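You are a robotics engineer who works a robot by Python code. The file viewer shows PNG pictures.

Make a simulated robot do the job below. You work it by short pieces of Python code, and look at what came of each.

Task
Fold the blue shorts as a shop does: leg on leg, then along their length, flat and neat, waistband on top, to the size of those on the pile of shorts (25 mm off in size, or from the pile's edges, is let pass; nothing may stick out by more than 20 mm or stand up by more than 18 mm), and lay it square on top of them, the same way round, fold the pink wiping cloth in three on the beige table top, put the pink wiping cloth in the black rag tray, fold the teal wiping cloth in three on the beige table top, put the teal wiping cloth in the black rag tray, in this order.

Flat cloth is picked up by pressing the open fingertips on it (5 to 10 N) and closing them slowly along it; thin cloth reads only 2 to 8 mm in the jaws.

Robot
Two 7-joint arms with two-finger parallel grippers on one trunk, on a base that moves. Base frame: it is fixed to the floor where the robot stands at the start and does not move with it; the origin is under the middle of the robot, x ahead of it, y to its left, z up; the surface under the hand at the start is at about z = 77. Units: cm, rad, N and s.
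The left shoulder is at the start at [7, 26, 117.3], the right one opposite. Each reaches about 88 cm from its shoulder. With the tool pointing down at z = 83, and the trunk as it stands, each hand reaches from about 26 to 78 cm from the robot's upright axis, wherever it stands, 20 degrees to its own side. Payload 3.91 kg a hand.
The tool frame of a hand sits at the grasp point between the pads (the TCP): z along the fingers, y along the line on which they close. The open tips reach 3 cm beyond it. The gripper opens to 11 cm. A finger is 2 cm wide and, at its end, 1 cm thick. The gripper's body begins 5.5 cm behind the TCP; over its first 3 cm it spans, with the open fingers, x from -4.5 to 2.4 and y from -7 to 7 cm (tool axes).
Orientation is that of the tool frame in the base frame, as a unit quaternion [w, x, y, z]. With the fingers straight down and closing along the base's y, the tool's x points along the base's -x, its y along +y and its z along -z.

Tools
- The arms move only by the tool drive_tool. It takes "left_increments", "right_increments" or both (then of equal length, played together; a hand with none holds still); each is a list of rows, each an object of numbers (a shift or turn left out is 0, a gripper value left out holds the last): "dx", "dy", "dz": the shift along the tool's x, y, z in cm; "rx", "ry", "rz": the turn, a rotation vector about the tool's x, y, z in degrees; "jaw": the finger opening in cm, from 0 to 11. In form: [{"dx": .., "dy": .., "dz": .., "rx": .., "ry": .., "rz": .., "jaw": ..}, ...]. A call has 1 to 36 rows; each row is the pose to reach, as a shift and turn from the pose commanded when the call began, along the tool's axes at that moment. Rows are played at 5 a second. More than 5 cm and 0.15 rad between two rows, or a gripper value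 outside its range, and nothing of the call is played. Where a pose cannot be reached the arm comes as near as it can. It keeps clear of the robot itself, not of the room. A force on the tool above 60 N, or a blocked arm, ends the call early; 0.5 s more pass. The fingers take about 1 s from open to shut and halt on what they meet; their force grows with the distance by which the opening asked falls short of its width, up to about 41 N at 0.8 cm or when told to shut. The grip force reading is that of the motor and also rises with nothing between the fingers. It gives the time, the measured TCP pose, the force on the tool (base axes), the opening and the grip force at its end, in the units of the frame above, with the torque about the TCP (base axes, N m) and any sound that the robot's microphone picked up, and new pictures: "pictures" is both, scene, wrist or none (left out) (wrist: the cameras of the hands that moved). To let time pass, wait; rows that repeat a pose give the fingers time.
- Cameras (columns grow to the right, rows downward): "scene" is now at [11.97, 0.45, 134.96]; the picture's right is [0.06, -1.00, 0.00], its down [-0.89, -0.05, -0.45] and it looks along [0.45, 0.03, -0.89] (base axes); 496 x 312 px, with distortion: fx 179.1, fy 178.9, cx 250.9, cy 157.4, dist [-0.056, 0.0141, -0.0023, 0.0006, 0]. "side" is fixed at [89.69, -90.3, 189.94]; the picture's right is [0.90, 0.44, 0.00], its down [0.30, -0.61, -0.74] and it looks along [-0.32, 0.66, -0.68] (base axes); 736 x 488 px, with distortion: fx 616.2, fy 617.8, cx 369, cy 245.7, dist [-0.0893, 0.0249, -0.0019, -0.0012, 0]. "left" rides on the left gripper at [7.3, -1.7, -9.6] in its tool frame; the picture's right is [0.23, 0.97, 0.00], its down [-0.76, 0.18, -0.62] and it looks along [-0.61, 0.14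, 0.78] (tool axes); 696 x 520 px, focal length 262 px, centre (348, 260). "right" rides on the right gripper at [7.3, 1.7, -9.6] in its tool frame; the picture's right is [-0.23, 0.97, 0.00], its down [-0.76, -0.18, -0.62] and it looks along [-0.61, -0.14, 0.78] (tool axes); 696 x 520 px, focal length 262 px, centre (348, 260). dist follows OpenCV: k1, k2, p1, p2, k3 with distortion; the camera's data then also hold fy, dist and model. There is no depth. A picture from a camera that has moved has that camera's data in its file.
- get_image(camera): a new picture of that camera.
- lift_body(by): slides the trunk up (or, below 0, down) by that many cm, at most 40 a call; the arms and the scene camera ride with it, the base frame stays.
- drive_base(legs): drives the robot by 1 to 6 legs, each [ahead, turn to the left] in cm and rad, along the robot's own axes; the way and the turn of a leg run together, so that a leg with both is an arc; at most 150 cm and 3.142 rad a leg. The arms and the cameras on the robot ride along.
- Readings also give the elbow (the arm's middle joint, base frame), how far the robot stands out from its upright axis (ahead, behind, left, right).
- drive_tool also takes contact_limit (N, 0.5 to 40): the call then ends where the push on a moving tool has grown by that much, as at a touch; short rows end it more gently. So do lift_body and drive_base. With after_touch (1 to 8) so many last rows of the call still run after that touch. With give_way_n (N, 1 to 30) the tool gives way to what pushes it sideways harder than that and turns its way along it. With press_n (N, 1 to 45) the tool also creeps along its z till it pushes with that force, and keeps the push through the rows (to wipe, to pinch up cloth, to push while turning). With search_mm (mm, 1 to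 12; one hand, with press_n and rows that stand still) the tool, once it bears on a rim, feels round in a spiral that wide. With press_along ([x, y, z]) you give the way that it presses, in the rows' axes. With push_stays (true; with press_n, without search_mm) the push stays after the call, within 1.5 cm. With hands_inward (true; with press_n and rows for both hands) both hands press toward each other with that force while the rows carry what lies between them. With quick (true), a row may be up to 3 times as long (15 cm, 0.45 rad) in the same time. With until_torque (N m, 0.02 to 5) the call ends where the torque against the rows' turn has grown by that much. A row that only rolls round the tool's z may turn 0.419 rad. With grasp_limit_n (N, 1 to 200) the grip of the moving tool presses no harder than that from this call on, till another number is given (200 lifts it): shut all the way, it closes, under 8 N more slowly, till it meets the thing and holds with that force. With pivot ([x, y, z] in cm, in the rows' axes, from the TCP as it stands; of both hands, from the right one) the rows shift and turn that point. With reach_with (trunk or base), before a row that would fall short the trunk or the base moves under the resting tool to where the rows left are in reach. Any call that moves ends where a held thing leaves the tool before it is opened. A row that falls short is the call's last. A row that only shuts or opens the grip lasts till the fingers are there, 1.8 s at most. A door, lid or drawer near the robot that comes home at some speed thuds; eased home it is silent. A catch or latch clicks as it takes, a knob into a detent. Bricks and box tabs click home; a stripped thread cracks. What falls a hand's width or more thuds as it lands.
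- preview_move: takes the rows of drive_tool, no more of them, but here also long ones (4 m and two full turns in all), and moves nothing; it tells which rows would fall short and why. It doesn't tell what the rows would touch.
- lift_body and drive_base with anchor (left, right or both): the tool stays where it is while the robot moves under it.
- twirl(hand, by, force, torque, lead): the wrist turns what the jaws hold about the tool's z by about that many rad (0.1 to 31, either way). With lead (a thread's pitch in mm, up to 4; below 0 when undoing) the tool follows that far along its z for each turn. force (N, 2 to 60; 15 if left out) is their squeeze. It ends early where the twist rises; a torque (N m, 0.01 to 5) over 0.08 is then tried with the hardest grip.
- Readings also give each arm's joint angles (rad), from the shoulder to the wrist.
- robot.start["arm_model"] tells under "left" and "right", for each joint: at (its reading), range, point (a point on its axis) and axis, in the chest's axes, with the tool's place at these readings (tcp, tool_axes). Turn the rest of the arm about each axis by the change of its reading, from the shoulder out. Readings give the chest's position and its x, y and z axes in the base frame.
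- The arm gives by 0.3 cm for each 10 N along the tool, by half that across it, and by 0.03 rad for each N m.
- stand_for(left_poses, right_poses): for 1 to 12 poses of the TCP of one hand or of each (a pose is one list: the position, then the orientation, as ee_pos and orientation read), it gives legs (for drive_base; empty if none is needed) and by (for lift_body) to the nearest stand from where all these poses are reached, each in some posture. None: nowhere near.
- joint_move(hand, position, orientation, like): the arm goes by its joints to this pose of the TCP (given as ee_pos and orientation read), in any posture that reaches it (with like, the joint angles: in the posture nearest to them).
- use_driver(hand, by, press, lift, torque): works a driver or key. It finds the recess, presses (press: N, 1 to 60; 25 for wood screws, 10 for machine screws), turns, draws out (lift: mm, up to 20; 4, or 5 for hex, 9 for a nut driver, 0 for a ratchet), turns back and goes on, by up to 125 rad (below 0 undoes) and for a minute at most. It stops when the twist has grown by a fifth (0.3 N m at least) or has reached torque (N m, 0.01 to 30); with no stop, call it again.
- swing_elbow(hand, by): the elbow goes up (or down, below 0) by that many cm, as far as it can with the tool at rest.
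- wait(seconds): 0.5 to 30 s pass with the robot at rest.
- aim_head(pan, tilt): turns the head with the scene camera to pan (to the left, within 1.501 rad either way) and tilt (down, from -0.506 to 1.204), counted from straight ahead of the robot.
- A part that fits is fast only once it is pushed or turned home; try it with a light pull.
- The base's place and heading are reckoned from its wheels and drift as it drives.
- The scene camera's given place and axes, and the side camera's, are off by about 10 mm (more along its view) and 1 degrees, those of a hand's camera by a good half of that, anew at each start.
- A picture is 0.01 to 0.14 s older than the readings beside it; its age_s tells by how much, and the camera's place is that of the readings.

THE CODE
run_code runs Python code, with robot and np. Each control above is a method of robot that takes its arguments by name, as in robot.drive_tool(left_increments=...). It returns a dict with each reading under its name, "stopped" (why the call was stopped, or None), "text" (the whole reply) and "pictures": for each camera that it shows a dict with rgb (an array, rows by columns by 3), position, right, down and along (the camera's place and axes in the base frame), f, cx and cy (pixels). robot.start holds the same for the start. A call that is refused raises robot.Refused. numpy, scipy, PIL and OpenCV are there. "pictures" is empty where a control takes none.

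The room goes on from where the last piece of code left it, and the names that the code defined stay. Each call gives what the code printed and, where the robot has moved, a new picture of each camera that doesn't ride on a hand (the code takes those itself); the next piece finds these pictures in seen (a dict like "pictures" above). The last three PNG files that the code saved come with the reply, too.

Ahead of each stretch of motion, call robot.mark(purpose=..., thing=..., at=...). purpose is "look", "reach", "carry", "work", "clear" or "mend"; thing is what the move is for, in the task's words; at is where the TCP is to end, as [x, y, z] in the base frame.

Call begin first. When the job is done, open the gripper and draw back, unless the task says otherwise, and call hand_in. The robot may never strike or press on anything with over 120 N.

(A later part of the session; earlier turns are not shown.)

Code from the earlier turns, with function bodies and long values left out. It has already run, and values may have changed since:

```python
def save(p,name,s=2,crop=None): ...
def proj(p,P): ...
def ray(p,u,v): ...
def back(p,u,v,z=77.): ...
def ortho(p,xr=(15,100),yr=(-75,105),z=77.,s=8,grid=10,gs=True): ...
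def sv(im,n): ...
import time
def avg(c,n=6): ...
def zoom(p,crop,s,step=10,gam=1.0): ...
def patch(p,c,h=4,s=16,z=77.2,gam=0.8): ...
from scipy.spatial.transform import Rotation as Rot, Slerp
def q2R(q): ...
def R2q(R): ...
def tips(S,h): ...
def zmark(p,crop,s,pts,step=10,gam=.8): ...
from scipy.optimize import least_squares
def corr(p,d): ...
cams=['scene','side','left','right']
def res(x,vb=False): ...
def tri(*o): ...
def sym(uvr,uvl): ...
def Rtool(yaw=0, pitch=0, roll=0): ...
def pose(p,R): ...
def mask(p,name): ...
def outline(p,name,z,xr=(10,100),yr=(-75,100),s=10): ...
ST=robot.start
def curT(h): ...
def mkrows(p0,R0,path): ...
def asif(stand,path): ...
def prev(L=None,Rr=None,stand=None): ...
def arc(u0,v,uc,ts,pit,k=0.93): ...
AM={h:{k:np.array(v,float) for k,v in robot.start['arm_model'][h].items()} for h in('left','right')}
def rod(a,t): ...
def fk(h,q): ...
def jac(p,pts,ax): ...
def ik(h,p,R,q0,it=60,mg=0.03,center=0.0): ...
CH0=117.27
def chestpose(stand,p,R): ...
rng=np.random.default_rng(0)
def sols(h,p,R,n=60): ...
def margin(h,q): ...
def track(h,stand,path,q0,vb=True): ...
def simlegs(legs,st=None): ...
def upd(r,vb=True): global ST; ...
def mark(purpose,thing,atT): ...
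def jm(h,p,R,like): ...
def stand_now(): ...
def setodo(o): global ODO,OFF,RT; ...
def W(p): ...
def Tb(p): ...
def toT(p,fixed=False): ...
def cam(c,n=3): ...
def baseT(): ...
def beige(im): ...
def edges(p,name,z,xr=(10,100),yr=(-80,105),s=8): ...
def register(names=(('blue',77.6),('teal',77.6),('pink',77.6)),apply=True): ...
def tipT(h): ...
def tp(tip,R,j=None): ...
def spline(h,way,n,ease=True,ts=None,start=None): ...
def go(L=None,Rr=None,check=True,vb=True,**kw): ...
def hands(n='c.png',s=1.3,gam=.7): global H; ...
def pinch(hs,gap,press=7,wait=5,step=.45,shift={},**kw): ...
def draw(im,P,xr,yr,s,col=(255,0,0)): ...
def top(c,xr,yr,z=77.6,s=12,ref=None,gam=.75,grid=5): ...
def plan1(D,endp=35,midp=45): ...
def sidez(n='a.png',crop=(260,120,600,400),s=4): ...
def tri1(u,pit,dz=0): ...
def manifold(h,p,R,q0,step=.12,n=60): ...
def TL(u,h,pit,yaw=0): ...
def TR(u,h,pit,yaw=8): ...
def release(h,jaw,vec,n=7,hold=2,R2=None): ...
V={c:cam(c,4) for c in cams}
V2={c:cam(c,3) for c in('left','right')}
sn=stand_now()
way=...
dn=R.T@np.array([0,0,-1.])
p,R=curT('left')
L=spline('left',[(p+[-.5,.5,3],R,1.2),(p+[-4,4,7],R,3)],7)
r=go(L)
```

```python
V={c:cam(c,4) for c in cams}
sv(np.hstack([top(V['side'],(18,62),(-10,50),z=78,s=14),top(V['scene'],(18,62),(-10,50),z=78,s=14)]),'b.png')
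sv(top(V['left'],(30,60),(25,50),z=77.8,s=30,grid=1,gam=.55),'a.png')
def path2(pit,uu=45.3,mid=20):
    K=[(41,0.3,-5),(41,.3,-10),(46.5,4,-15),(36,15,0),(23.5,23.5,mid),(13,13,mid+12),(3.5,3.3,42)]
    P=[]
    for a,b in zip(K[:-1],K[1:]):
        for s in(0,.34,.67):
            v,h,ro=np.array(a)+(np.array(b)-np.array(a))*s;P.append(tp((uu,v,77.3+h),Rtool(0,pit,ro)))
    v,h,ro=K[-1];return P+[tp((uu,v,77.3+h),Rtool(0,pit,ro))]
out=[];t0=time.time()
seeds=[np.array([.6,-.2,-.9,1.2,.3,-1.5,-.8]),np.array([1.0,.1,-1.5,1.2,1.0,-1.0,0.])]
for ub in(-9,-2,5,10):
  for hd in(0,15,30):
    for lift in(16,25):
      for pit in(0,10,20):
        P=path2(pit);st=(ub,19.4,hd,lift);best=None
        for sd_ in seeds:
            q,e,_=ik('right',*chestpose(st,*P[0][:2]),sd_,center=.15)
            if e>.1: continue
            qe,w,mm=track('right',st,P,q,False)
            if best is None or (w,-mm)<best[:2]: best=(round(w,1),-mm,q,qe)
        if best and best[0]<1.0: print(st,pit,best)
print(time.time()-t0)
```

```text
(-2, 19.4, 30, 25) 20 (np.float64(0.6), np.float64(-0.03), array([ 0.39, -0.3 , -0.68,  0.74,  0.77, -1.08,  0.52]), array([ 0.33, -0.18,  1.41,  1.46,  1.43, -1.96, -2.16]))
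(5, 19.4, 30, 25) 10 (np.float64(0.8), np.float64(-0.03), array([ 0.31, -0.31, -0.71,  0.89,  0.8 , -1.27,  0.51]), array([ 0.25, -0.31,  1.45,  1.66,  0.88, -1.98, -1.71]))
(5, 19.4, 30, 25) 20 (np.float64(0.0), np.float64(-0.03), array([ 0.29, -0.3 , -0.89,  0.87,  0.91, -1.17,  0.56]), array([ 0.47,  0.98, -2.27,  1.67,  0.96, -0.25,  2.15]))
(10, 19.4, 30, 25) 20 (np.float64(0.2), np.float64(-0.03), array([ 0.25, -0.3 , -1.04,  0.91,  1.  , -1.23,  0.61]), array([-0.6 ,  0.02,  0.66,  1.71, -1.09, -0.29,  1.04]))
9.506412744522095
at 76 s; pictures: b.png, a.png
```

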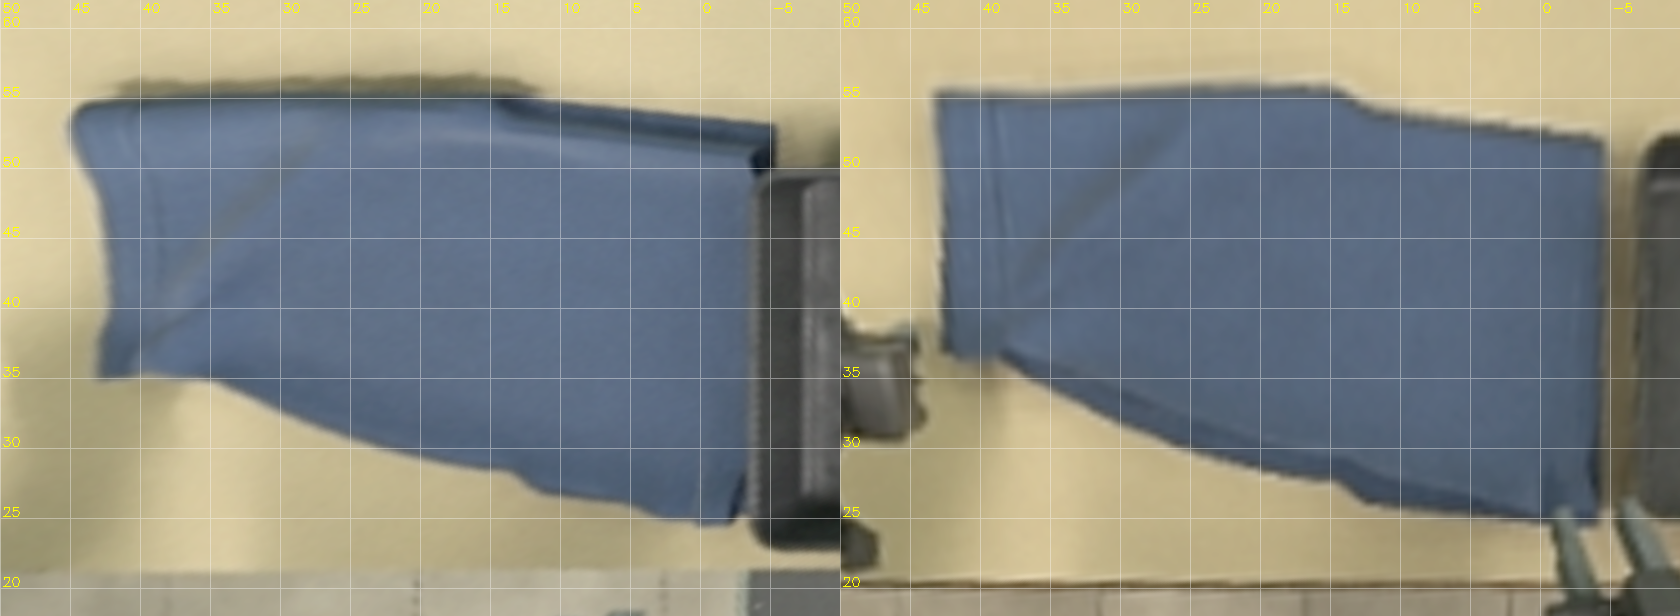

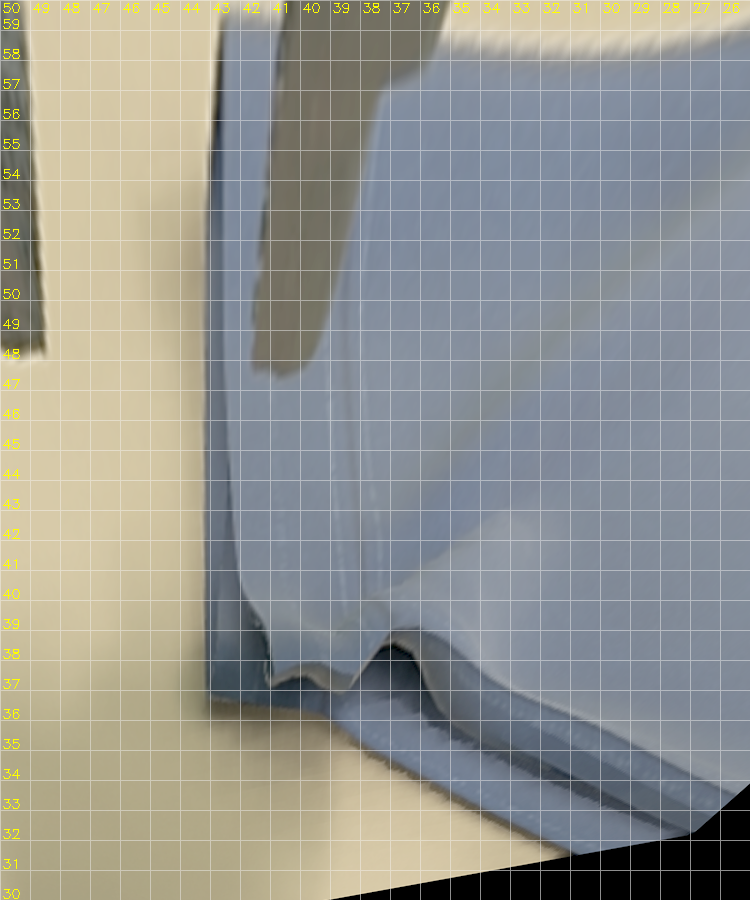

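```python
def ik1(h,p,R,q,it=25):
    return ik(h,p,R,q,it=it)
def dense(K,fn,step=3.5):
    P=[]
    K=np.array(K,float)
    for a,b in zip(K[:-1],K[1:]):
        pa,pb=fn(a),fn(b)
        n=int(max(1,np.ceil(max(np.linalg.norm(pa[0]-pb[0])/step,np.linalg.norm(Rot.from_matrix(pa[1]@pb[1].T).as_rotvec())/.13))))
        P+=[fn(a+(b-a)*i/n) for i in range(n)]
    return P+[fn(K[-1])]
def evalpath(h,st,P,q):
    mm=9;jump=0;tot=0;Q=[]
    for p,R,*_ in P:
        q2,e,pts=ik(h,*chestpose(st,p,R),q,it=15)
        if e>.15:return None
        d=np.abs(q2-q).max();jump=max(jump,d);tot+=d;q=q2;mm=min(mm,margin(h,q)[0]);Q.append(q)
    return mm,jump,tot,Q
def cand2(h,st,pit,mid,end,yaw,uu=45.3):
    fn=lambda k:tp((uu,k[0],77.3+k[1]),Rtool(0,pit,k[2])@Rot.from_euler('z',yaw,degrees=True).as_matrix())
    return dense([(41,.3,-8),(46.5,4,-8),(37,15,(mid-8)/2),(23.5,23.5,mid),(13,13,(mid+end)/2),(3.5,3.3,end)],fn)
out=[];t0=time.time();n=0
while time.time()-t0<100:
    n+=1;h='right' if rng.random()<.7 else 'left'
    st=(rng.uniform(-12,12),rng.uniform(-25,55),rng.uniform(-30,90) if h=='right' else rng.uniform(-70,50),rng.uniform(12,25.5))
    pit,mid,end,yaw=rng.uniform(-10,22),rng.uniform(-10,45),rng.uniform(20,45),rng.choice([0,180])
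    P=cand2(h,st,pit,mid,end,yaw)
    sh=np.array([7,26 if h=='left' else -26,0]);ok=True
    for p,R,_ in P[::2]:
        c,RR=chestpose(st,p,R);d=np.linalg.norm(c-19*RR[:,2]-sh)
        if d>67 or d<29: ok=False;break
    if not ok: continue
    for k in range(4):
        q,e,_=ik(h,*chestpose(st,*P[0][:2]),rng.uniform(AM[h]['range'][:,0],AM[h]['range'][:,1])*.7,center=.1,it=40)
        if e>.1 or margin(h,q)[0]<.08: continue
        r_=evalpath(h,st,P,q)
        if r_ and r_[0]>.06 and r_[1]<.45: out.append((r_[0],r_[2],h,np.round(st),np.round([pit,mid,end,yaw]),r_[3][0],r_[3][-1]))
print(n,len(out))
for o in sorted(out,key=lambda o:-o[0])[:30]:print(o[0],round(o[1],1),*o[2:])
```

```text
8164 95
0.4 2.3 right [-5. 51. 29. 22.] [-10.  40.  23. 180.] [ 1.09  0.6  -2.04  1.37 -0.96 -0.12 -0.25] [ 0.67  1.26 -2.14  0.93 -0.01  0.82 -0.91]
0.34 2.9 right [-9. 42. 29. 22.] [ -5.   9.  42. 180.] [ 1.14  0.37 -2.05  1.16 -0.99 -0.09 -0.21] [ 0.46  1.15 -1.87  0.77  0.37  1.03 -0.66]
0.29 2.4 right [-5. 35. 19. 18.] [  8.  43.  34. 180.] [ 1.2   0.02 -2.08  1.17 -1.1  -0.3  -0.01] [ 0.92  1.28 -2.02  1.56 -0.05  0.25 -0.94]
0.29 2.2 right [-2. 47.  5. 12.] [ -1.  19.  31. 180.] [ 1.4   0.   -2.2   1.42 -1.06 -0.06 -0.03] [ 1.36  1.11 -2.2   1.35 -0.55  0.58 -1.13]
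0.28 2.5 right [ 3. 36. 25. 24.] [ -6.  45.  34. 180.] [ 1.12  0.1  -2.21  1.25 -0.93 -0.11  0.11] [ 0.8   1.22 -2.28  1.44  0.17  0.41 -0.88]
0.27 2.8 right [-11.  52.   2.  22.] [15. 44. 28.  0.] [ 0.87  0.14 -1.44  0.98 -0.97 -0.83  2.14] [ 0.88  0.69 -1.39  0.34 -0.86  0.64  1.34]
0.27 3.0 right [-1. 32. 29. 24.] [ -1.  -8.  34. 180.] [ 1.16  0.06 -2.26  1.14 -0.91 -0.07  0.13] [ 0.8   1.24 -2.27  1.49  0.26  0.31 -0.81]
0.27 2.4 right [-10.  49.   9.  24.] [ 16.  23.  26. 180.] [ 1.14  0.07 -2.29  1.07 -0.79 -0.37 -0.28] [ 0.94  0.96 -2.21  0.9   0.13  0.52 -0.87]
0.27 2.4 right [-11.  44.  16.  19.] [ -0.  11.  35. 180.] [ 1.2   0.14 -2.03  0.99 -1.08 -0.1  -0.36] [ 0.95  1.07 -1.91  0.92 -0.42  0.81 -1.15]
0.26 2.2 right [-11.  46.  16.  19.] [  7.  -6.  23. 180.] [ 1.28  0.17 -2.27  1.22 -0.9  -0.18 -0.15] [ 1.18  1.15 -2.28  1.2  -0.18  0.45 -0.95]
0.26 2.8 right [-2. 51. 25. 25.] [  6.  33.  30. 180.] [ 1.01  0.52 -2.07  1.53 -0.89 -0.57 -0.12] [ 0.41  1.19 -2.17  0.88  0.68  0.62 -0.59]
0.26 3.9 right [-5.  2. 85. 25.] [ -1.  43.  33. 180.] [ 0.74  0.7  -1.25  0.81 -1.1  -0.25 -0.12] [-0.37  1.14 -1.66  1.54  1.04 -0.17 -0.39]
0.25 2.3 right [ 1. 38. 22. 20.] [ -4.  37.  25. 180.] [ 1.18  0.13 -2.11  1.35 -1.05 -0.17  0.09] [ 1.    1.33 -2.15  1.63 -0.25  0.21 -0.97]
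0.25 3.3 right [-6. 44. 25. 25.] [ 13.   3.  38. 180.] [ 1.03  0.33 -2.07  1.33 -0.92 -0.59 -0.1 ] [ 0.39  1.14 -2.01  0.93  0.7   0.57 -0.59]
0.24 2.4 right [-1. 43. 18. 12.] [ -2.  40.  36. 180.] [ 1.37  0.23 -2.14  1.63 -1.1  -0.18  0.16] [ 1.26  1.43 -2.25  1.52 -0.32  0.58 -1.09]
0.24 2.7 right [-4. 31. 28. 21.] [ -8.  40.  41. 180.] [ 1.08  0.09 -1.89  0.87 -1.16 -0.05 -0.24] [ 0.57  1.25 -1.74  1.33 -0.13  0.62 -0.96]
0.23 3.4 right [-12.  15.  69.  24.] [  9.  43.  26. 180.] [ 0.74  0.67 -1.27  1.05 -1.12 -0.57 -0.17] [-0.24  1.3  -1.66  1.54  0.81 -0.17 -0.49]
0.23 2.5 right [ 0. 48. 16. 17.] [ -1.  32.  38. 180.] [ 1.21  0.31 -2.04  1.59 -1.14 -0.33  0.02] [ 0.94  1.33 -2.11  1.27 -0.15  0.76 -1.1 ]
0.22 2.4 right [-11.  52.  16.  21.] [ 19.  33.  21. 180.] [ 0.84  0.49 -1.53  1.37 -1.   -0.9  -0.64] [ 0.44  1.24 -1.32  1.12 -0.27  0.34 -1.28]
0.22 2.3 right [-4. 48.  1. 13.] [  7.  43.  37. 180.] [ 1.32  0.02 -2.07  1.39 -1.16 -0.3  -0.14] [ 1.16  1.07 -1.93  1.18 -0.53  0.67 -1.22]
0.22 2.4 right [-8. 48. 12. 15.] [-10.  -4.  40. 180.] [ 1.36  0.11 -2.26  1.14 -1.01  0.21 -0.24] [ 1.13  0.95 -2.25  0.72 -0.44  1.19 -1.18]
0.22 3.2 right [-9. 40. 37. 25.] [ 20.  28.  33. 180.] [ 0.8   0.55 -1.67  1.4  -1.01 -0.91 -0.18] [ 0.06  1.23 -1.85  1.14  0.85  0.2  -0.61]
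0.22 2.5 right [-11.  42.  17.  25.] [ 6. 31. 25.  0.] [ 1.01  0.06 -1.9   0.72 -0.99 -0.29  2.59] [ 0.78  1.04 -1.74  1.03 -0.36  0.43  2.01]
0.21 2.3 right [ 1. 38. 22. 20.] [ -4.  37.  25. 180.] [ 1.24  0.08 -2.25  1.37 -0.95 -0.1   0.16] [ 1.14  1.3  -2.36  1.64 -0.17  0.22 -0.93]
0.21 2.3 right [-1. 54. -7. 17.] [ -6.  38.  25. 180.] [ 1.22 -0.08 -2.07  1.07 -1.18 -0.06 -0.46] [ 1.22  0.64 -2.14  0.66 -0.89  0.82 -1.5 ]
0.21 2.1 right [-1. 55. 12. 17.] [-10.   3.  20. 180.] [ 1.27  0.34 -2.18  1.47 -1.01 -0.08 -0.18] [ 1.22  1.14 -2.28  1.09 -0.6   0.66 -1.26]
0.2 2.2 left [-11.  -6. -18.  20.] [  9.  -9.  20. 180.] [ 1.09  1.12 -2.31  1.17 -0.17  0.2  -0.95] [ 1.28  0.19 -2.26  1.25 -1.12 -0.25 -0.08]
0.2 2.0 right [-6. 53.  2. 14.] [  5.  27.  21. 180.] [ 1.27  0.15 -1.99  1.36 -1.17 -0.31 -0.3 ] [ 1.21  1.03 -1.89  1.11 -0.76  0.45 -1.34]
0.19 2.5 right [-7. 31. 25. 13.] [ -0.  40.  43. 180.] [ 1.43  0.01 -2.31  1.22 -0.96  0.12  0.15] [ 1.26  1.34 -2.38  1.58  0.02  0.51 -0.81]
0.19 2.5 right [-5. 49. 10. 19.] [ -8.   1.  39. 180.] [ 1.3   0.06 -2.35  1.17 -0.9   0.13 -0.17] [ 1.02  0.94 -2.25  0.74 -0.2   1.11 -1.04]
at 76 s; pictures: none, as the robot has not moved
```

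```python
Z180=np.diag([-1.,-1,1])
def RB(yaw=0,pit=0,roll=0): return Rtool(yaw,pit,roll)@Z180
QB=np.array([1.16,0.1,-2.2,1.2,-0.95,-0.1,0.1])
def pathnose(pit=0): return dense([(41.5,24,.3,-6),(41.5,18,10,-3),(41.5,12,22,0),(41.5,8,32,0)],lambda k:tp((k[0],k[1],77.3+k[2]),RB(0,pit,k[3])))
out=[];t0=time.time()
while time.time()-t0<45:
    a=rng.uniform(20,70);s=rng.uniform(5,25);hd=rng.uniform(15,45);lift=rng.uniform(16,25.5)
    st=(-9.2+s*np.cos(np.radians(a)),19.4+s*np.sin(np.radians(a)),hd,lift);mid=rng.uniform(0,25)
    P=cand2('right',st,0,mid,40,180)
    q,e,_=ik('right',*chestpose(st,*P[0][:2]),QB,center=.1,it=40)
    if e>.1:continue
    r_=evalpath('right',st,P,q)
    if not r_:continue
    P2=dense([(45.3,3.5,3.3,40),(43,14,8,10),(41.5,24,.3,-6)],lambda k:tp((k[0],k[1],77.3+k[2]),RB(0,0,k[3])))+pathnose()
    r2=evalpath('right',st,P2,r_[3][-1])
    if r2: out.append((min(r_[0],r2[0]),max(r_[1],r2[1]),np.round(st),round(a),round(s),round(mid),r_[3][0],r2[3][-1]))
print(len(out))
for o in sorted(out,key=lambda o:-o[0])[:12]:print(o[0],round(o[1],2),*o[2:])
def pathpile(pit=0,er=-20): return dense([(73,-52,110,0),(73,-56,106,0),(73.8,-42,93,er/2),(74.6,-30,82,er)],lambda k:tp(k[:3],RB(-3.8,pit,k[3])))
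out=[];t0=time.time()
while time.time()-t0<35:
    st=(rng.uniform(5,19),rng.uniform(-45,10),rng.uniform(-60,30),rng.uniform(16,25.5))
    if st[0]+max(x*np.cos(np.radians(st[2]))-y*np.sin(np.radians(st[2])) for x in(-6.3,-21) for y in(-11,11))>16.5:continue
    P=pathpile()
    q,e,_=ik('right',*chestpose(st,*P[0][:2]),QB,center=.1,it=40)
    if e>.1:continue
    r_=evalpath('right',st,P,q)
    if r_: out.append((r_[0],r_[1],np.round(st),r_[3][0],r_[3][-1]))
print(len(out))
for o in sorted(out,key=lambda o:-o[0])[:20]:print(o[0],round(o[1],2),*o[2:])
```

```text
53
0.05 0.29 [-3. 33. 21. 25.] 67 15 7 [ 1.05 -0.07 -2.12  0.8  -1.   -0.09 -0.19] [ 1.66  1.22 -1.85  2.44 -1.42 -0.13  0.  ]
0.04 0.4 [-5. 30. 26. 25.] 67 11 24 [ 1.06 -0.07 -2.12  0.72 -1.   -0.03 -0.17] [ 1.69  1.24 -1.86  2.46 -1.43 -0.12  0.1 ]
0.04 0.23 [-1. 39. 17. 24.] 67 21 0 [ 1.08  0.01 -2.11  1.06 -1.02 -0.21 -0.13] [ 1.74  1.29 -1.9   2.43 -1.43 -0.09 -0.15]
0.03 0.41 [-6. 27. 25. 20.] 67 8 10 [ 1.15 -0.14 -2.12  0.7  -1.08  0.05 -0.17] [ 1.87  1.1  -1.89  2.44 -1.44  0.05  0.18]
0.03 0.23 [-3. 33. 15. 18.] 65 15 3 [ 1.19 -0.14 -2.1   0.96 -1.12 -0.07 -0.11] [ 1.92  1.05 -1.88  2.43 -1.44  0.11  0.06]
0.03 0.43 [-6. 25. 26. 17.] 57 6 21 [ 1.21 -0.15 -2.11  0.76 -1.12  0.06 -0.1 ] [ 1.98  1.05 -1.89  2.48 -1.44  0.15  0.28]
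0.03 0.34 [-5. 29. 22. 19.] 63 10 19 [ 1.17 -0.12 -2.1   0.84 -1.1  -0.02 -0.11] [ 1.9   1.09 -1.89  2.47 -1.44  0.07  0.18]
0.03 0.62 [-2. 28. 16. 20.] 52 12 13 [ 1.1  -0.31 -2.15  0.62 -1.1   0.02 -0.21] [ 1.78  0.93 -1.8   2.47 -1.44  0.03  0.24]
0.03 0.23 [-4. 33. 25. 23.] 69 14 4 [ 1.11  0.02 -2.1   0.96 -1.02 -0.11 -0.1 ] [ 1.82  1.29 -1.94  2.48 -1.44 -0.06  0.03]
0.03 0.34 [-3. 31. 20. 21.] 63 13 25 [ 1.14 -0.13 -2.11  0.86 -1.08 -0.06 -0.13] [ 1.83  1.1  -1.87  2.47 -1.44  0.02  0.13]
0.03 0.6 [-3. 33. 20. 18.] 65 15 5 [ 1.21 -0.04 -2.09  1.08 -1.11 -0.11 -0.03] [ 2.36  1.02 -2.51  2.48 -1.13  0.07  0.07]
0.03 0.27 [-3. 35. 17. 21.] 69 17 24 [ 1.14 -0.06 -2.11  0.98 -1.06 -0.12 -0.13] [ 1.85  1.17 -1.91  2.42 -1.44  0.01 -0.04]
514
0.26 0.17 [16. -2.  8. 25.] [ 1.9   1.06 -2.25  1.4  -1.21  0.22 -1.04] [ 1.19  0.22 -2.27  0.81 -1.03  0.   -0.59]
0.26 0.21 [ 19. -10.   4.  24.] [ 1.89  0.96 -2.19  1.66 -1.2   0.15 -0.76] [ 1.19  0.03 -2.29  0.8  -1.09  0.01 -0.47]
0.25 0.21 [12. -1. 11. 24.] [ 1.89  1.06 -2.28  1.22 -1.21  0.29 -1.15] [ 1.16  0.25 -2.29  0.63 -1.    0.12 -0.69]
0.25 0.14 [19.  1.  0. 22.] [ 1.92  0.92 -2.27  1.33 -1.21  0.3  -1.1 ] [ 1.25  0.18 -2.27  0.9  -1.06 -0.03 -0.61]
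0.25 0.2 [16. -7.  9. 25.] [ 1.9   1.06 -2.22  1.54 -1.22  0.17 -0.89] [ 1.18  0.16 -2.28  0.78 -1.05  0.03 -0.52]
0.25 0.16 [18.  0. -3. 21.] [ 1.92  0.79 -2.27  1.28 -1.21  0.36 -1.1 ] [ 1.27  0.08 -2.3   0.83 -1.09  0.02 -0.64]
0.25 0.24 [ 18. -10.   3.  23.] [ 1.9   0.88 -2.19  1.58 -1.21  0.2  -0.78] [ 1.2  -0.03 -2.32  0.69 -1.11  0.08 -0.53]
0.24 0.16 [17. -3.  9. 25.] [ 1.91  1.12 -2.24  1.48 -1.23  0.18 -1.  ] [ 1.19  0.26 -2.26  0.9  -1.03 -0.04 -0.53]
0.24 0.18 [15. -3. 11. 25.] [ 1.9   1.13 -2.24  1.44 -1.22  0.19 -1.03] [ 1.18  0.27 -2.27  0.82 -1.01  0.   -0.57]
0.24 0.15 [15.  2.  8. 24.] [ 1.92  1.07 -2.29  1.25 -1.23  0.28 -1.19] [ 1.21  0.32 -2.26  0.85 -1.01 -0.01 -0.65]
0.24 0.29 [ 17. -17.  10.  25.] [ 1.87  0.97 -2.16  1.77 -1.21  0.1  -0.57] [ 1.15 -0.06 -2.32  0.62 -1.11  0.12 -0.44]
0.24 0.25 [10. -2. 14. 24.] [ 1.89  1.07 -2.29  1.16 -1.22  0.31 -1.17] [ 1.14  0.24 -2.32  0.51 -1.    0.2  -0.72]
0.24 0.15 [16.  1.  4. 22.] [ 1.93  0.94 -2.29  1.24 -1.23  0.33 -1.16] [ 1.25  0.22 -2.28  0.82 -1.05  0.03 -0.65]
0.23 0.15 [15. -0. 10. 24.] [ 1.92  1.13 -2.27  1.34 -1.24  0.23 -1.12] [ 1.2   0.33 -2.26  0.86 -1.01 -0.01 -0.6 ]
0.23 0.15 [18. -1. -1. 20.] [ 1.95  0.84 -2.26  1.32 -1.24  0.34 -1.07] [ 1.29  0.11 -2.29  0.87 -1.1   0.02 -0.6 ]
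0.23 0.2 [14. -1.  2. 21.] [ 1.91  0.83 -2.29  1.19 -1.22  0.38 -1.13] [ 1.23  0.09 -2.33  0.64 -1.07  0.13 -0.71]
0.23 0.22 [ 16. -12.  11.  24.] [ 1.91  1.05 -2.19  1.67 -1.23  0.13 -0.73] [ 1.19  0.09 -2.28  0.78 -1.08  0.05 -0.45]
0.23 0.32 [ 19. -24.  14.  24.] [ 1.88  0.97 -2.12  1.97 -1.23  0.05 -0.3 ] [ 1.16 -0.12 -2.32  0.64 -1.15  0.14 -0.3 ]
0.23 0.28 [ 16. -17.   9.  23.] [ 1.91  0.92 -2.16  1.72 -1.24  0.16 -0.59] [ 1.2  -0.07 -2.33  0.64 -1.13  0.15 -0.45]
0.23 0.14 [17.  0.  7. 24.] [ 1.93  1.08 -2.26  1.38 -1.24  0.23 -1.1 ] [ 1.22  0.3  -2.26  0.94 -1.03 -0.05 -0.57]
at 76 s; pictures: none, as the robot has not moved
```

```python
def colclear(st): return st[0]+max(x*np.cos(np.radians(st[2]))-y*np.sin(np.radians(st[2])) for x in(-6.3,-21) for y in(-11,11))
def carrypath(pit=0,sh=0): return dense([(41.5,24+sh,77.6,-6,0),(43,17+sh,88,-3,0),(50,10,102,0,0),(60,-3,110,0,0),(70,-30,111,0,-2),(73,-52,110,0,-3.8),(73,-56,106,0,-3.8),(73.8,-42,93,-8,-3.8),(74.6,-30,82,-15,-3.8)],lambda k:tp(k[:3],RB(k[4],pit,k[3])))
def foldpath(pit,mid,end,yaw,sh=0,uu=45.3):
    fn=lambda k:tp((uu,k[0],77.3+k[1]),Rtool(0,pit,k[2])@Rot.from_euler('z',yaw,degrees=True).as_matrix())
    return dense([(41,.3,-8),(46.5+sh,4,-8),(37+sh,15,(mid-8)/2),(23.5+sh,23.5,mid),(13+sh,13,(mid+end)/2),(3.5+sh,3.3,end)],fn)
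good=[];t0=time.time()
while time.time()-t0<25:
    st=(rng.uniform(6,19),rng.uniform(-8,8),rng.uniform(-10,25),rng.uniform(20,25.5))
    if colclear(st)>16:continue
    P=carrypath(0,1)
    q,e,_=ik('right',*chestpose(st,*P[0][:2]),QB,center=.1,it=40)
    if e>.1:continue
    r_=evalpath('right',st,P,q)
    if r_ and r_[0]>.07: good.append((r_[0],r_[1],st))
print(len(good))
for g in sorted(good,key=lambda g:-g[0])[:8]:print(g[0],round(g[1],2),np.round(g[2],1))
out=[];t0=time.time()
QBL=QB*np.array([1,1,1,1,1,1,-1]);seedsL=[QBL,np.array([.2,.3,-.4,1.8,.2,-1.6,.2]),np.array([1.2,.8,-2.2,1.8,-.8,-.3,.5]),np.array([.3,.9,-1.2,1.9,-.3,-1.2,1.5]),np.array([.3,.9,-1.2,1.9,-1.,-1.2,-1])]
while time.time()-t0<70:
    g=good[rng.integers(len(good))];st=g[2]
    pit,mid,end,yaw=rng.uniform(-10,25),rng.uniform(-20,30),rng.uniform(10,45),rng.choice([0,180])
    P=foldpath(pit,mid,end,yaw,1)
    q,e,_=ik('left',*chestpose(st,*P[0][:2]),seedsL[rng.integers(5)]+rng.normal(0,.25,7),center=.1,it=40)
    if e>.1 or margin('left',q)[0]<.06:continue
    r_=evalpath('left',st,P,q)
    if r_ and r_[0]>.05 and r_[1]<.45: out.append((min(r_[0],g[0]),r_[0],np.round(st),np.round([pit,mid,end,yaw]),r_[3][0],r_[3][-1]))
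print(len(out))
for o in sorted(out,key=lambda o:-o[0]-o[3][2]/300)[:20]:print(*o)
```

```text
0
Traceback (most recent call last):
  File "code47", line 21, in <module>
    g=good[rng.integers(len(good))];st=g[2]
           ~~~~~~~~~~~~^^^^^^^^^^^
ValueError: high <= 0
at 76 s; pictures: none, as the robot has not moved
```

```python
st=(12,1,8,25.5);P=carrypath(0,1)
q,e,_=ik('right',*chestpose(st,*P[0][:2]),QB,center=.1,it=40)
_=track('right',st,P[::2],q)
```

```text
right [41.5  25.31 80.58] [ 0.33 -0.37 -1.02  0.86 -0.51 -1.39 -1.44] e5.7 0.03 2 elb [ 19.53  -9.84 -31.97]
right [42.25 21.74 85.79] [ 0.28 -0.37 -0.99  1.04 -0.2  -1.55 -1.77] e0.8 0.03 2 elb [ 18.11  -9.89 -32.51]
right [43.   18.16 91.  ] [ 0.21 -0.31 -0.89  1.34 -0.26 -1.76 -1.82] e0.0 0.09 2 elb [ 16.32 -12.21 -34.1 ]
right [45.33 15.44 95.66] [ 0.19 -0.3  -0.77  1.53 -0.29 -1.92 -1.91] e0.0 0.09 6 elb [ 15.71 -12.83 -34.51]
right [ 47.67  12.72 100.33] [ 0.2  -0.24 -0.77  1.69 -0.09 -1.98 -2.12] e2.0 0.03 6 elb [ 16.46 -15.04 -35.08]
right [ 50.  10. 105.] [ 0.18 -0.2  -0.68  1.81 -0.09 -1.98 -2.21] e5.5 0.03 6 elb [ 16.02 -16.69 -35.67]
right [ 53.33   5.67 107.67] [ 0.17 -0.15 -0.55  1.89 -0.09 -1.98 -2.34] e7.8 0.03 6 elb [ 15.82 -18.75 -36.2 ]
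right [ 56.67   1.33 110.33] [ 0.17 -0.12 -0.42  1.95 -0.09 -1.98 -2.47] e10.0 0.03 6 elb [ 16.02 -20.25 -36.42]
right [ 60.  -3. 113.] [ 0.19 -0.1  -0.29  1.97 -0.09 -1.98 -2.6 ] e11.8 0.03 6 elb [ 16.92 -21.34 -36.35]
right [ 62.22  -9.   113.22] [ 0.18 -0.07 -0.15  1.99 -0.09 -1.98 -2.74] e12.2 0.03 6 elb [ 16.77 -22.96 -36.56]
right [ 64.44 -15.   113.44] [ 0.2  -0.04 -0.01  1.98 -0.09 -1.98 -2.87] e12.2 0.03 6 elb [ 17.69 -24.36 -36.39]
right [ 66.67 -21.   113.67] [ 0.37 -0.01  0.12  1.85 -0.13 -1.98 -2.97] e10.9 0.03 7 elb [ 23.72 -26.15 -34.09]
right [ 68.89 -27.   113.89] [ 0.47  0.02  0.31  1.73 -0.31 -1.98 -2.97] e10.4 0.03 7 elb [ 26.74 -27.74 -32.38]
right [ 70.43 -33.14 113.86] [ 0.57  0.09  0.47  1.58 -0.47 -1.98 -2.97] e9.7 0.03 7 elb [ 29.53 -30.65 -30.21]
right [ 71.29 -39.43 113.57] [ 0.66  0.19  0.6   1.41 -0.61 -1.98 -2.97] e8.6 0.03 7 elb [ 31.66 -34.72 -27.53]
right [ 72.14 -45.71 113.29] [ 0.77  0.32  0.69  1.18 -0.72 -1.98 -2.97] e6.7 0.03 7 elb [ 33.16 -39.9  -23.77]
right [ 73. -52. 113.] [ 0.85  0.46  0.74  0.97 -0.81 -1.98 -2.97] e3.9 0.03 7 elb [ 33.27 -44.87 -19.92]
right [ 73. -56. 109.] [ 0.81  0.5   0.83  0.96 -0.9  -1.98 -2.97] e0.2 0.03 7 elb [ 31.68 -46.04 -20.79]
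right [ 73.28 -51.19 104.66] [ 0.71  0.39  0.77  1.06 -0.92 -1.93 -2.87] e0.0 0.08 6 elb [ 30.89 -42.52 -24.48]
right [ 73.55 -46.39 100.32] [ 0.62  0.34  0.63  1.1  -0.9  -1.83 -2.75] e0.0 0.17 6 elb [ 29.46 -40.25 -27.11]
right [ 73.83 -41.58  95.97] [ 0.56  0.32  0.42  1.08 -0.84 -1.71 -2.62] e0.0 0.29 6 elb [ 28.19 -39.04 -28.7 ]
right [ 74.16 -36.64  91.55] [ 0.54  0.31  0.16  1.   -0.73 -1.58 -2.51] e0.0 0.43 6 elb [ 27.93 -38.23 -29.24]
right [ 74.49 -31.7   87.12] [ 0.57  0.29 -0.11  0.86 -0.58 -1.44 -2.43] e0.0 0.57 7 elb [ 29.24 -36.65 -28.88]
at 76 s; pictures: none, as the robot has not moved
```

```python
good=[];t0=time.time()
while time.time()-t0<40:
    st=(rng.uniform(4,19),rng.uniform(-8,12),rng.uniform(-10,30),rng.uniform(10,24))
    if colclear(st)>16:continue
    P=carrypath(0,1)
    q,e,_=ik('right',*chestpose(st,*P[0][:2]),QB,center=.1,it=40)
    if e>.1:continue
    r_=evalpath('right',st,P,q)
    if r_ and r_[0]>.05: good.append((r_[0],r_[1],st,r_[3][0]))
print(len(good))
for g in sorted(good,key=lambda g:-g[0])[:10]:print(g[0],round(g[1],2),np.round(g[2],1),g[3])
out=[];t0=time.time()
while time.time()-t0<70 and good:
    g=good[rng.integers(len(good))];st=g[2][:3]+(rng.uniform(12,25.5),)
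    pit,mid,end,yaw=rng.uniform(-10,25),rng.uniform(-20,30),rng.uniform(10,45),rng.choice([0,180])
    P=foldpath(pit,mid,end,yaw,1)
    q,e,_=ik('left',*chestpose(st,*P[0][:2]),seedsL[rng.integers(5)]+rng.normal(0,.25,7),center=.1,it=40)
    if e>.1 or margin('left',q)[0]<.06:continue
    r_=evalpath('left',st,P,q)
    if r_ and r_[0]>.05 and r_[1]<.45: out.append((min(r_[0],g[0]),r_[0],np.round(st),np.round([pit,mid,end,yaw]),r_[3][0],r_[3][-1],round(g[2][3])))
print(len(out))
for o in sorted(out,key=lambda o:-o[0]-o[3][2]/300)[:20]:print(*o)
```

```text
0
0
at 76 s; pictures: none, as the robot has not moved
```

```python
for st in[(12,3,10,14),(12,3,10,18),(10,8,20,16)]:
    P=carrypath(0,1);print(st)
    for q,pts in sols('right',*chestpose(st,*P[0][:2]),n=30):
        qq=q;fail=None
        for i,(p,R,_) in enumerate(P):
            qq,e,_2=ik('right',*chestpose(st,p,R),qq,it=15)
            if e>.15: fail=(i,p,qq,round(e,1));break
        print('  ',q,fail)
```

```text
(12, 3, 10, 14)
(12, 3, 10, 18)
(10, 8, 20, 16)
   [ 1.23 -0.34 -2.2   1.31 -1.09 -0.14  0.49] (28, array([ 71.29, -39.43, 113.57]), array([ 2.39,  1.24, -2.54,  1.41, -1.44,  0.26, -1.11]), np.float64(0.6))
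   [ 1.02 -0.24 -1.82  1.22 -1.39 -0.43  0.28] (28, array([ 71.29, -39.43, 113.57]), array([ 2.39,  1.24, -2.54,  1.41, -1.44,  0.26, -1.11]), np.float64(0.6))
   [ 0.43 -0.23 -1.38  1.2   1.44 -1.97 -2.89] (2, array([42.25, 21.74, 85.79]), array([ 0.16, -0.13, -0.81,  1.71,  0.  , -1.98, -1.97]), np.float64(0.5))
   [ 0.24 -0.17 -0.98  1.44  0.31 -1.83 -2.11] (2, array([42.25, 21.74, 85.79]), array([ 0.16, -0.13, -0.81,  1.71,  0.  , -1.98, -1.97]), np.float64(0.5))
   [ 0.2  -0.37 -0.39  1.27 -1.24 -1.92 -1.08] (2, array([42.25, 21.74, 85.79]), array([ 0.16, -0.13, -0.81,  1.71,  0.  , -1.98, -1.97]), np.float64(0.5))
at 76 s; pictures: none, as the robot has not moved
```

```python
def pathnose2(): return dense([(45.3,3.5,3.3,40),(43,14,8,10),(41.5,24,.3,-6),(44,20,10,-3),(50,12,22,0),(56,5,31,0)],lambda k:tp((k[0],k[1],77.3+k[2]),RB(0,0,k[3])))
out=[];t0=time.time()
while time.time()-t0<60:
    s=rng.uniform(0,20);hd=rng.uniform(20,55);lift=rng.uniform(12,25.5);a=hd if rng.random()<.5 else rng.uniform(hd,75)
    st=(-9.2+s*np.cos(np.radians(a)),19.4+s*np.sin(np.radians(a)),hd,lift);mid=rng.uniform(0,25)
    P=cand2('right',st,0,mid,40,180)
    q,e,_=ik('right',*chestpose(st,*P[0][:2]),QB,center=.1,it=40)
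    if e>.1:continue
    r_=evalpath('right',st,P,q)
    if not r_:continue
    r2=evalpath('right',st,pathnose2(),r_[3][-1])
    if r2: out.append((min(r_[0],r2[0]),max(r_[1],r2[1]),np.round(st),round(a),round(s),round(mid),r_[3][0],r_[3][-1],r2[3][-1]))
print(len(out))
for o in sorted(out,key=lambda o:-o[0])[:20]:print(o[0],round(o[1],2),*o[2:])
```

```text
973
0.11 0.22 [-3. 38. 24. 24.] 73 20 22 [ 1.1   0.16 -2.1   1.15 -0.99 -0.21 -0.08] [ 0.66  1.19 -2.06  1.17  0.27  0.65 -0.81] [ 1.86  1.31 -2.06  1.8  -1.35  0.02 -0.68]
0.1 0.29 [-4. 32. 26. 25.] 67 14 16 [ 1.07 -0.   -2.1   0.87 -1.   -0.1  -0.13] [ 0.64  1.16 -1.98  1.28  0.18  0.51 -0.84] [ 1.7   1.23 -1.9   1.86 -1.36 -0.02 -0.51]
0.1 0.21 [-2. 33. 29. 25.] 63 15 4 [ 1.06  0.1  -2.09  1.02 -0.98 -0.18 -0.05] [ 0.55  1.18 -2.03  1.27  0.35  0.5  -0.79] [ 1.7   1.37 -1.91  1.94 -1.36 -0.05 -0.51]
0.1 0.23 [-5. 34. 32. 25.] 72 15 21 [ 1.07  0.21 -2.08  1.1  -0.96 -0.19 -0.04] [ 0.51  1.19 -2.11  1.18  0.54  0.54 -0.65] [ 1.87  1.46 -2.07  1.88 -1.36 -0.03 -0.6 ]
0.1 0.38 [-5. 26. 35. 25.] 57 8 25 [ 1.05  0.04 -2.09  0.78 -0.98 -0.04 -0.09] [ 0.53  1.19 -2.04  1.35  0.42  0.37 -0.7 ] [ 1.69  1.37 -1.89  1.95 -1.37 -0.06 -0.38]
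0.09 0.36 [-5. 28. 30. 25.] 61 10 15 [ 1.05 -0.02 -2.1   0.75 -0.99 -0.04 -0.13] [ 0.57  1.17 -1.98  1.33  0.28  0.42 -0.78] [ 1.65  1.29 -1.85  1.91 -1.37 -0.05 -0.42]
0.09 0.4 [-6. 25. 36. 25.] 62 7 24 [ 1.06  0.04 -2.09  0.73 -0.98 -0.01 -0.1 ] [ 0.53  1.19 -2.03  1.34  0.42  0.38 -0.69] [ 1.68  1.37 -1.88  1.92 -1.38 -0.05 -0.4 ]
0.08 0.32 [-1. 29. 28. 25.] 49 12 16 [ 1.04 -0.05 -2.09  0.84 -1.01 -0.12 -0.08] [ 0.57  1.17 -1.97  1.4   0.24  0.38 -0.85] [ 1.62  1.26 -1.81  2.01 -1.38 -0.07 -0.35]
0.08 0.22 [-3. 30. 35. 25.] 61 13 13 [ 1.07  0.19 -2.07  1.08 -0.97 -0.18  0.02] [ 0.48  1.2  -2.12  1.3   0.57  0.42 -0.67] [ 1.77  1.5  -1.97  2.   -1.39 -0.07 -0.46]
0.08 0.41 [-6. 23. 39. 25.] 56 5 19 [ 1.06  0.06 -2.09  0.72 -0.98  0.01 -0.09] [ 0.49  1.2  -2.02  1.36  0.48  0.34 -0.66] [ 1.66  1.42 -1.85  1.94 -1.39 -0.06 -0.37]
0.08 0.31 [-4. 29. 29. 25.] 63 11 8 [ 1.06 -0.02 -2.1   0.79 -1.   -0.06 -0.13] [ 0.6   1.18 -1.96  1.34  0.22  0.44 -0.81] [ 1.65  1.26 -1.84  1.9  -1.39 -0.04 -0.44]
0.08 0.27 [-5. 27. 36. 25.] 59 9 12 [ 1.07  0.12 -2.07  0.93 -0.98 -0.1  -0.03] [ 0.51  1.21 -2.07  1.35  0.48  0.38 -0.69] [ 1.72  1.43 -1.91  1.98 -1.39 -0.06 -0.41]
0.08 0.35 [-7. 26. 37. 25.] 70 7 24 [ 1.08  0.1  -2.08  0.8  -0.98 -0.02 -0.09] [ 0.55  1.21 -2.07  1.33  0.46  0.39 -0.66] [ 1.75  1.4  -1.94  1.9  -1.39 -0.03 -0.43]
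0.07 0.36 [-6. 23. 42. 25.] 42 5 23 [ 1.06  0.12 -2.07  0.8  -0.97 -0.03 -0.03] [ 0.46  1.2  -2.1   1.38  0.59  0.29 -0.62] [ 1.71  1.49 -1.9   2.01 -1.39 -0.07 -0.33]
0.07 0.22 [-3. 37. 21. 22.] 71 19 9 [ 1.13  0.08 -2.1   1.11 -1.03 -0.18 -0.08] [ 0.74  1.2  -2.02  1.28  0.1   0.59 -0.9 ] [ 1.8   1.23 -1.95  1.82 -1.39  0.03 -0.62]
0.07 0.42 [-6. 29. 28. 25.] 74 10 14 [ 1.05 -0.06 -2.13  0.65 -0.99  0.02 -0.21] [ 0.59  1.15 -1.88  1.26  0.15  0.5  -0.83] [ 1.61  1.22 -1.79  1.79 -1.39 -0.03 -0.52]
0.07 0.26 [ 1. 29. 32. 25.] 44 14 24 [ 1.05  0.08 -2.07  1.07 -1.01 -0.21  0.07] [ 0.49  1.21 -2.08  1.44  0.46  0.33 -0.79] [ 1.67  1.43 -1.87  2.14 -1.4  -0.1  -0.31]
0.07 0.29 [ 1. 31. 23. 25.] 48 15 21 [ 1.04 -0.07 -2.09  0.94 -1.03 -0.18 -0.04] [ 0.61  1.17 -1.97  1.43  0.16  0.38 -0.92] [ 1.63  1.22 -1.81  2.05 -1.4  -0.07 -0.35]
0.07 0.27 [-4. 27. 35. 25.] 54 9 17 [ 1.07  0.11 -2.07  0.95 -0.99 -0.12 -0.01] [ 0.53  1.22 -2.08  1.39  0.47  0.36 -0.72] [ 1.72  1.42 -1.9   2.02 -1.4  -0.06 -0.37]
0.07 0.25 [-5. 27. 39. 25.] 62 8 8 [ 1.07  0.17 -2.07  0.94 -0.97 -0.1  -0.02] [ 0.47  1.2  -2.1   1.32  0.58  0.37 -0.63] [ 1.74  1.49 -1.93  1.97 -1.39 -0.06 -0.42]
at 76 s; pictures: none, as the robot has not moved
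```

```python
def solve_legs(goal,arc=7,st=None):
    st=baseT() if st is None else st
    def mk(x): return [[0,x[0]],[x[1],0],[arc,np.radians(goal[2]-st[2])-x[0]]]
    a0=np.arctan2(goal[1]-st[1],goal[0]-st[0])-np.radians(st[2])
    x=least_squares(lambda x:simlegs(mk(x),st)[0][:2]-goal[:2],[a0,10]).x
    return [[round(float(a),2),round(float(b),4)] for a,b in mk(x)]
st=(-3.5,31,30,24);legs=solve_legs(np.array(st[:3]));print(legs,simlegs(legs))
def jsim(h,st,q0,p,R,like):
    q1,e,_=ik(h,*chestpose(st,p,R),like)
    X=np.array([fk(h,q0+(q1-q0)*a)[0] for a in np.linspace(0,1,21)])
    d=X[-1]-X[0];d/=np.linalg.norm(d);dev=np.linalg.norm((X-X[0])-np.outer((X-X[0])@d,d),axis=1).max()
    return q1,round(e,2),'dev',round(dev,1),'sink',round(min(X[0,2],X[-1,2])-X[:,2].min(),1),'zmin',round(X[:,2].min()+CH0+st[3],1)
q0=np.array(ST['right_joint angles'])
for p in[(45.3,38,90),(45.3,34,92),(44,30,95)]: print(p,jsim('right',st,q0,np.array(p),RB(0,0,0),np.array([1.15,.25,-2.1,1.4,-1.0,-.2,-.05])))
```

```text
[[0.0, 1.3138], [6.36, 0.0], [7.0, -0.7969]] (array([-3.5, 31. , 30. ]), np.float64(1.4780964445347067))
(45.3, 38, 90) (array([ 1.26,  0.39, -2.02,  1.59, -1.01, -0.3 ,  0.14]), np.float64(0.02), 'dev', np.float64(26.4), 'sink', np.float64(2.6), 'zmin', np.float64(87.4))
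(45.3, 34, 92) (array([ 1.3 ,  0.5 , -2.02,  1.74, -1.03, -0.33,  0.16]), np.float64(0.0), 'dev', np.float64(25.1), 'sink', np.float64(2.6), 'zmin', np.float64(89.4))
(44, 30, 95) (array([ 1.35,  0.61, -2.03,  1.94, -1.07, -0.37,  0.23]), np.float64(0.01), 'dev', np.float64(23.0), 'sink', np.float64(2.5), 'zmin', np.float64(92.5))
at 76 s; pictures: none, as the robot has not moved
```

```python
p0,R0,_,_=fk('right',q0);M=Rot.from_euler('z',st[2],degrees=True).as_matrix();p0T=M@p0+[st[0],st[1],CH0+st[3]];R0T=M@R0
print(p0T,R0T[:,2])
def bypath(start,way,n):
    # way: (p,R); geodesic pieces
    P=[];prevp,prevR=start
    for p,R in way:
        rv=Rot.from_matrix(R@prevR.T).as_rotvec();k=int(np.ceil(max(np.linalg.norm(np.array(p)-prevp)/n,np.linalg.norm(rv)/.135)))
        P+=[(prevp+(np.array(p)-prevp)*i/k,Rot.from_rotvec(rv*i/k).as_matrix()@prevR,None) for i in range(1,k+1)];prevp,prevR=np.array(p,float),R
    return P
out=[];t0=time.time()
while time.time()-t0<40:
    pm=np.array([rng.uniform(32,56),rng.uniform(5,36),rng.uniform(90,104)])
    Rm=Rtool(0,rng.uniform(0,45),rng.uniform(-10,45))@Rot.from_euler('z',rng.choice([-1,1])*rng.uniform(50,130),degrees=True).as_matrix()
    P=bypath((p0T,R0T),[(pm,Rm),((45.3,40.5,85),RB(0,0,-4))],4)
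    r_=evalpath('right',st,P,q0)
    if r_ and r_[3][-1][2]<-1.7 and r_[3][-1][4]<-.5: out.append((len(P),r_[0],r_[1],pm,Rm,r_[3][-1]))
print(len(out))
for o in sorted(out,key=lambda o:o[0])[:10]:print(o[0],o[1],round(o[2],2),o[3],o[4][:,2],o[4][:,0],o[5])
for p,ro in[((46,20,96),25),((48,25,93),15),((50,28,92),10),((46,15,94),35),((50,36,90),0)]: print(p,jsim('right',st,q0,np.array(p),RB(0,0,ro),np.array([1.15,.7,-2.1,1.6,-.6,-.2,-.3])))
```

```text
[31.87 27.62 96.33] [ 0.69  0.53 -0.5 ]
121
20 0.14 0.46 [ 42.31  35.02 103.62] [ 0.11  0.28 -0.95] [ 0.55 -0.82 -0.18] [ 1.11  0.26 -1.89  1.28 -1.1  -0.31 -0.02]
21 0.04 0.4 [34.79 20.77 97.96] [ 0.26  0.24 -0.93] [ 0.59 -0.81 -0.05] [ 1.17  0.24 -2.02  1.3  -1.02 -0.24  0.05]
21 0.27 0.29 [37.97 35.65 93.22] [ 0.05  0.67 -0.74] [-0.27 -0.71 -0.65] [ 1.03  0.28 -1.71  1.25 -1.19 -0.41 -0.1 ]
21 0.05 0.56 [ 35.3   32.64 102.88] [ 0.31  0.6  -0.74] [-0.25 -0.7  -0.67] [ 1.18  0.23 -2.05  1.31 -1.   -0.23  0.06]
21 0.03 0.54 [ 40.15  23.44 103.91] [ 0.25  0.46 -0.85] [-0.22 -0.83 -0.52] [ 1.06  0.28 -1.77  1.26 -1.16 -0.37 -0.07]
21 0.03 1.41 [ 40.65  28.57 102.07] [ 0.33  0.35 -0.88] [-0.21 -0.88 -0.43] [ 1.37  0.06 -2.54  1.38 -0.65 -0.02  0.35]
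21 0.03 0.5 [40.99 34.71 97.52] [ 0.09  0.09 -0.99] [ 0.6  -0.8  -0.02] [ 1.06  0.27 -1.79  1.27 -1.15 -0.36 -0.06]
21 0.14 0.36 [33.37 25.48 96.06] [ 0.01  0.19 -0.98] [ 0.45 -0.88 -0.17] [ 1.04  0.28 -1.75  1.26 -1.17 -0.39 -0.08]
21 0.09 0.55 [ 45.98  22.48 103.76] [ 0.28  0.17 -0.94] [ 0.33 -0.94 -0.07] [ 1.09  0.26 -1.86  1.28 -1.11 -0.33 -0.03]
21 0.05 0.91 [48.66 27.48 99.58] [ 0.36  0.15 -0.92] [ 0.06 -0.99 -0.14] [ 1.03  0.28 -1.71  1.25 -1.19 -0.41 -0.1 ]
(46, 20, 96) (array([ 1.25,  1.19, -2.09,  2.05, -0.43, -0.28, -0.48]), np.float64(0.0), 'dev', np.float64(10.8), 'sink', np.float64(0.7), 'zmin', np.float64(95.3))
(48, 25, 93) (array([ 1.29,  0.92, -2.08,  1.9 , -0.63, -0.34, -0.25]), np.float64(0.0), 'dev', np.float64(15.2), 'sink', np.float64(1.3), 'zmin', np.float64(91.7))
(50, 28, 92) (array([ 1.31,  0.77, -2.07,  1.78, -0.74, -0.29, -0.16]), np.float64(0.02), 'dev', np.float64(18.4), 'sink', np.float64(2.1), 'zmin', np.float64(89.9))
(46, 15, 94) (array([ 1.1 ,  1.32, -2.12,  1.93, -0.13, -0.03, -0.72]), np.float64(0.0), 'dev', np.float64(7.2), 'sink', np.float64(0.3), 'zmin', np.float64(93.7))
(50, 36, 90) (array([ 1.3 ,  0.44, -2.05,  1.5 , -0.96, -0.21,  0.01]), np.float64(0.0), 'dev', np.float64(25.4), 'sink', np.float64(3.7), 'zmin', np.float64(86.3))
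at 76 s; pictures: none, as the robot has not moved
```

```python
best=max([o for o in out if o[0]<=22],key=lambda o:o[1]-.3*o[2]);PM,RM=best[3],best[4];print(best[:4])
mark('reach','blue shorts',(45.3,41,80.5))
r=upd(robot.lift_body(by=8),False)
r=upd(robot.drive_base(legs=legs))
register(names=(('teal',77.6),('pink',77.6)));print(baseT())
V={c:cam(c,3) for c in cams}
sv(top(V['scene'],(15,98),(-50,100),z=77.6,s=10),'b.png')
```

```text
(22, np.float64(0.28), np.float64(0.30901974600665194), array([43.69, 30.02, 90.75]))
t 84.2 stopped None base [-2.6 30.7 28.2] chest z 141.21
  left [22.44 72.8  95.24] zdir [ 0.57  0.24 -0.79] gap 3.08 gf 0.0 F [0.1, 0.1, -0.2] q [-0.239, 0.234, -0.101, 2.14, -0.319, -1.185, 0.469]
  right [32.45 26.25 96.39] zdir [ 0.7   0.51 -0.5 ] gap 3.0 gf 0.1 F [-0.4, 0.5, 0.3] q [-0.445, 0.565, -0.969, 2.239, 0.949, -0.44, -0.024]
shift at table middle [-0.12  0.1   0.12] inliers 0.43 n [765] 5452
(np.float64(-2.748339115735745), np.float64(30.720330689020745), np.float64(28.34339507730814))
at 84 s; pictures: scene, side, b.png
```

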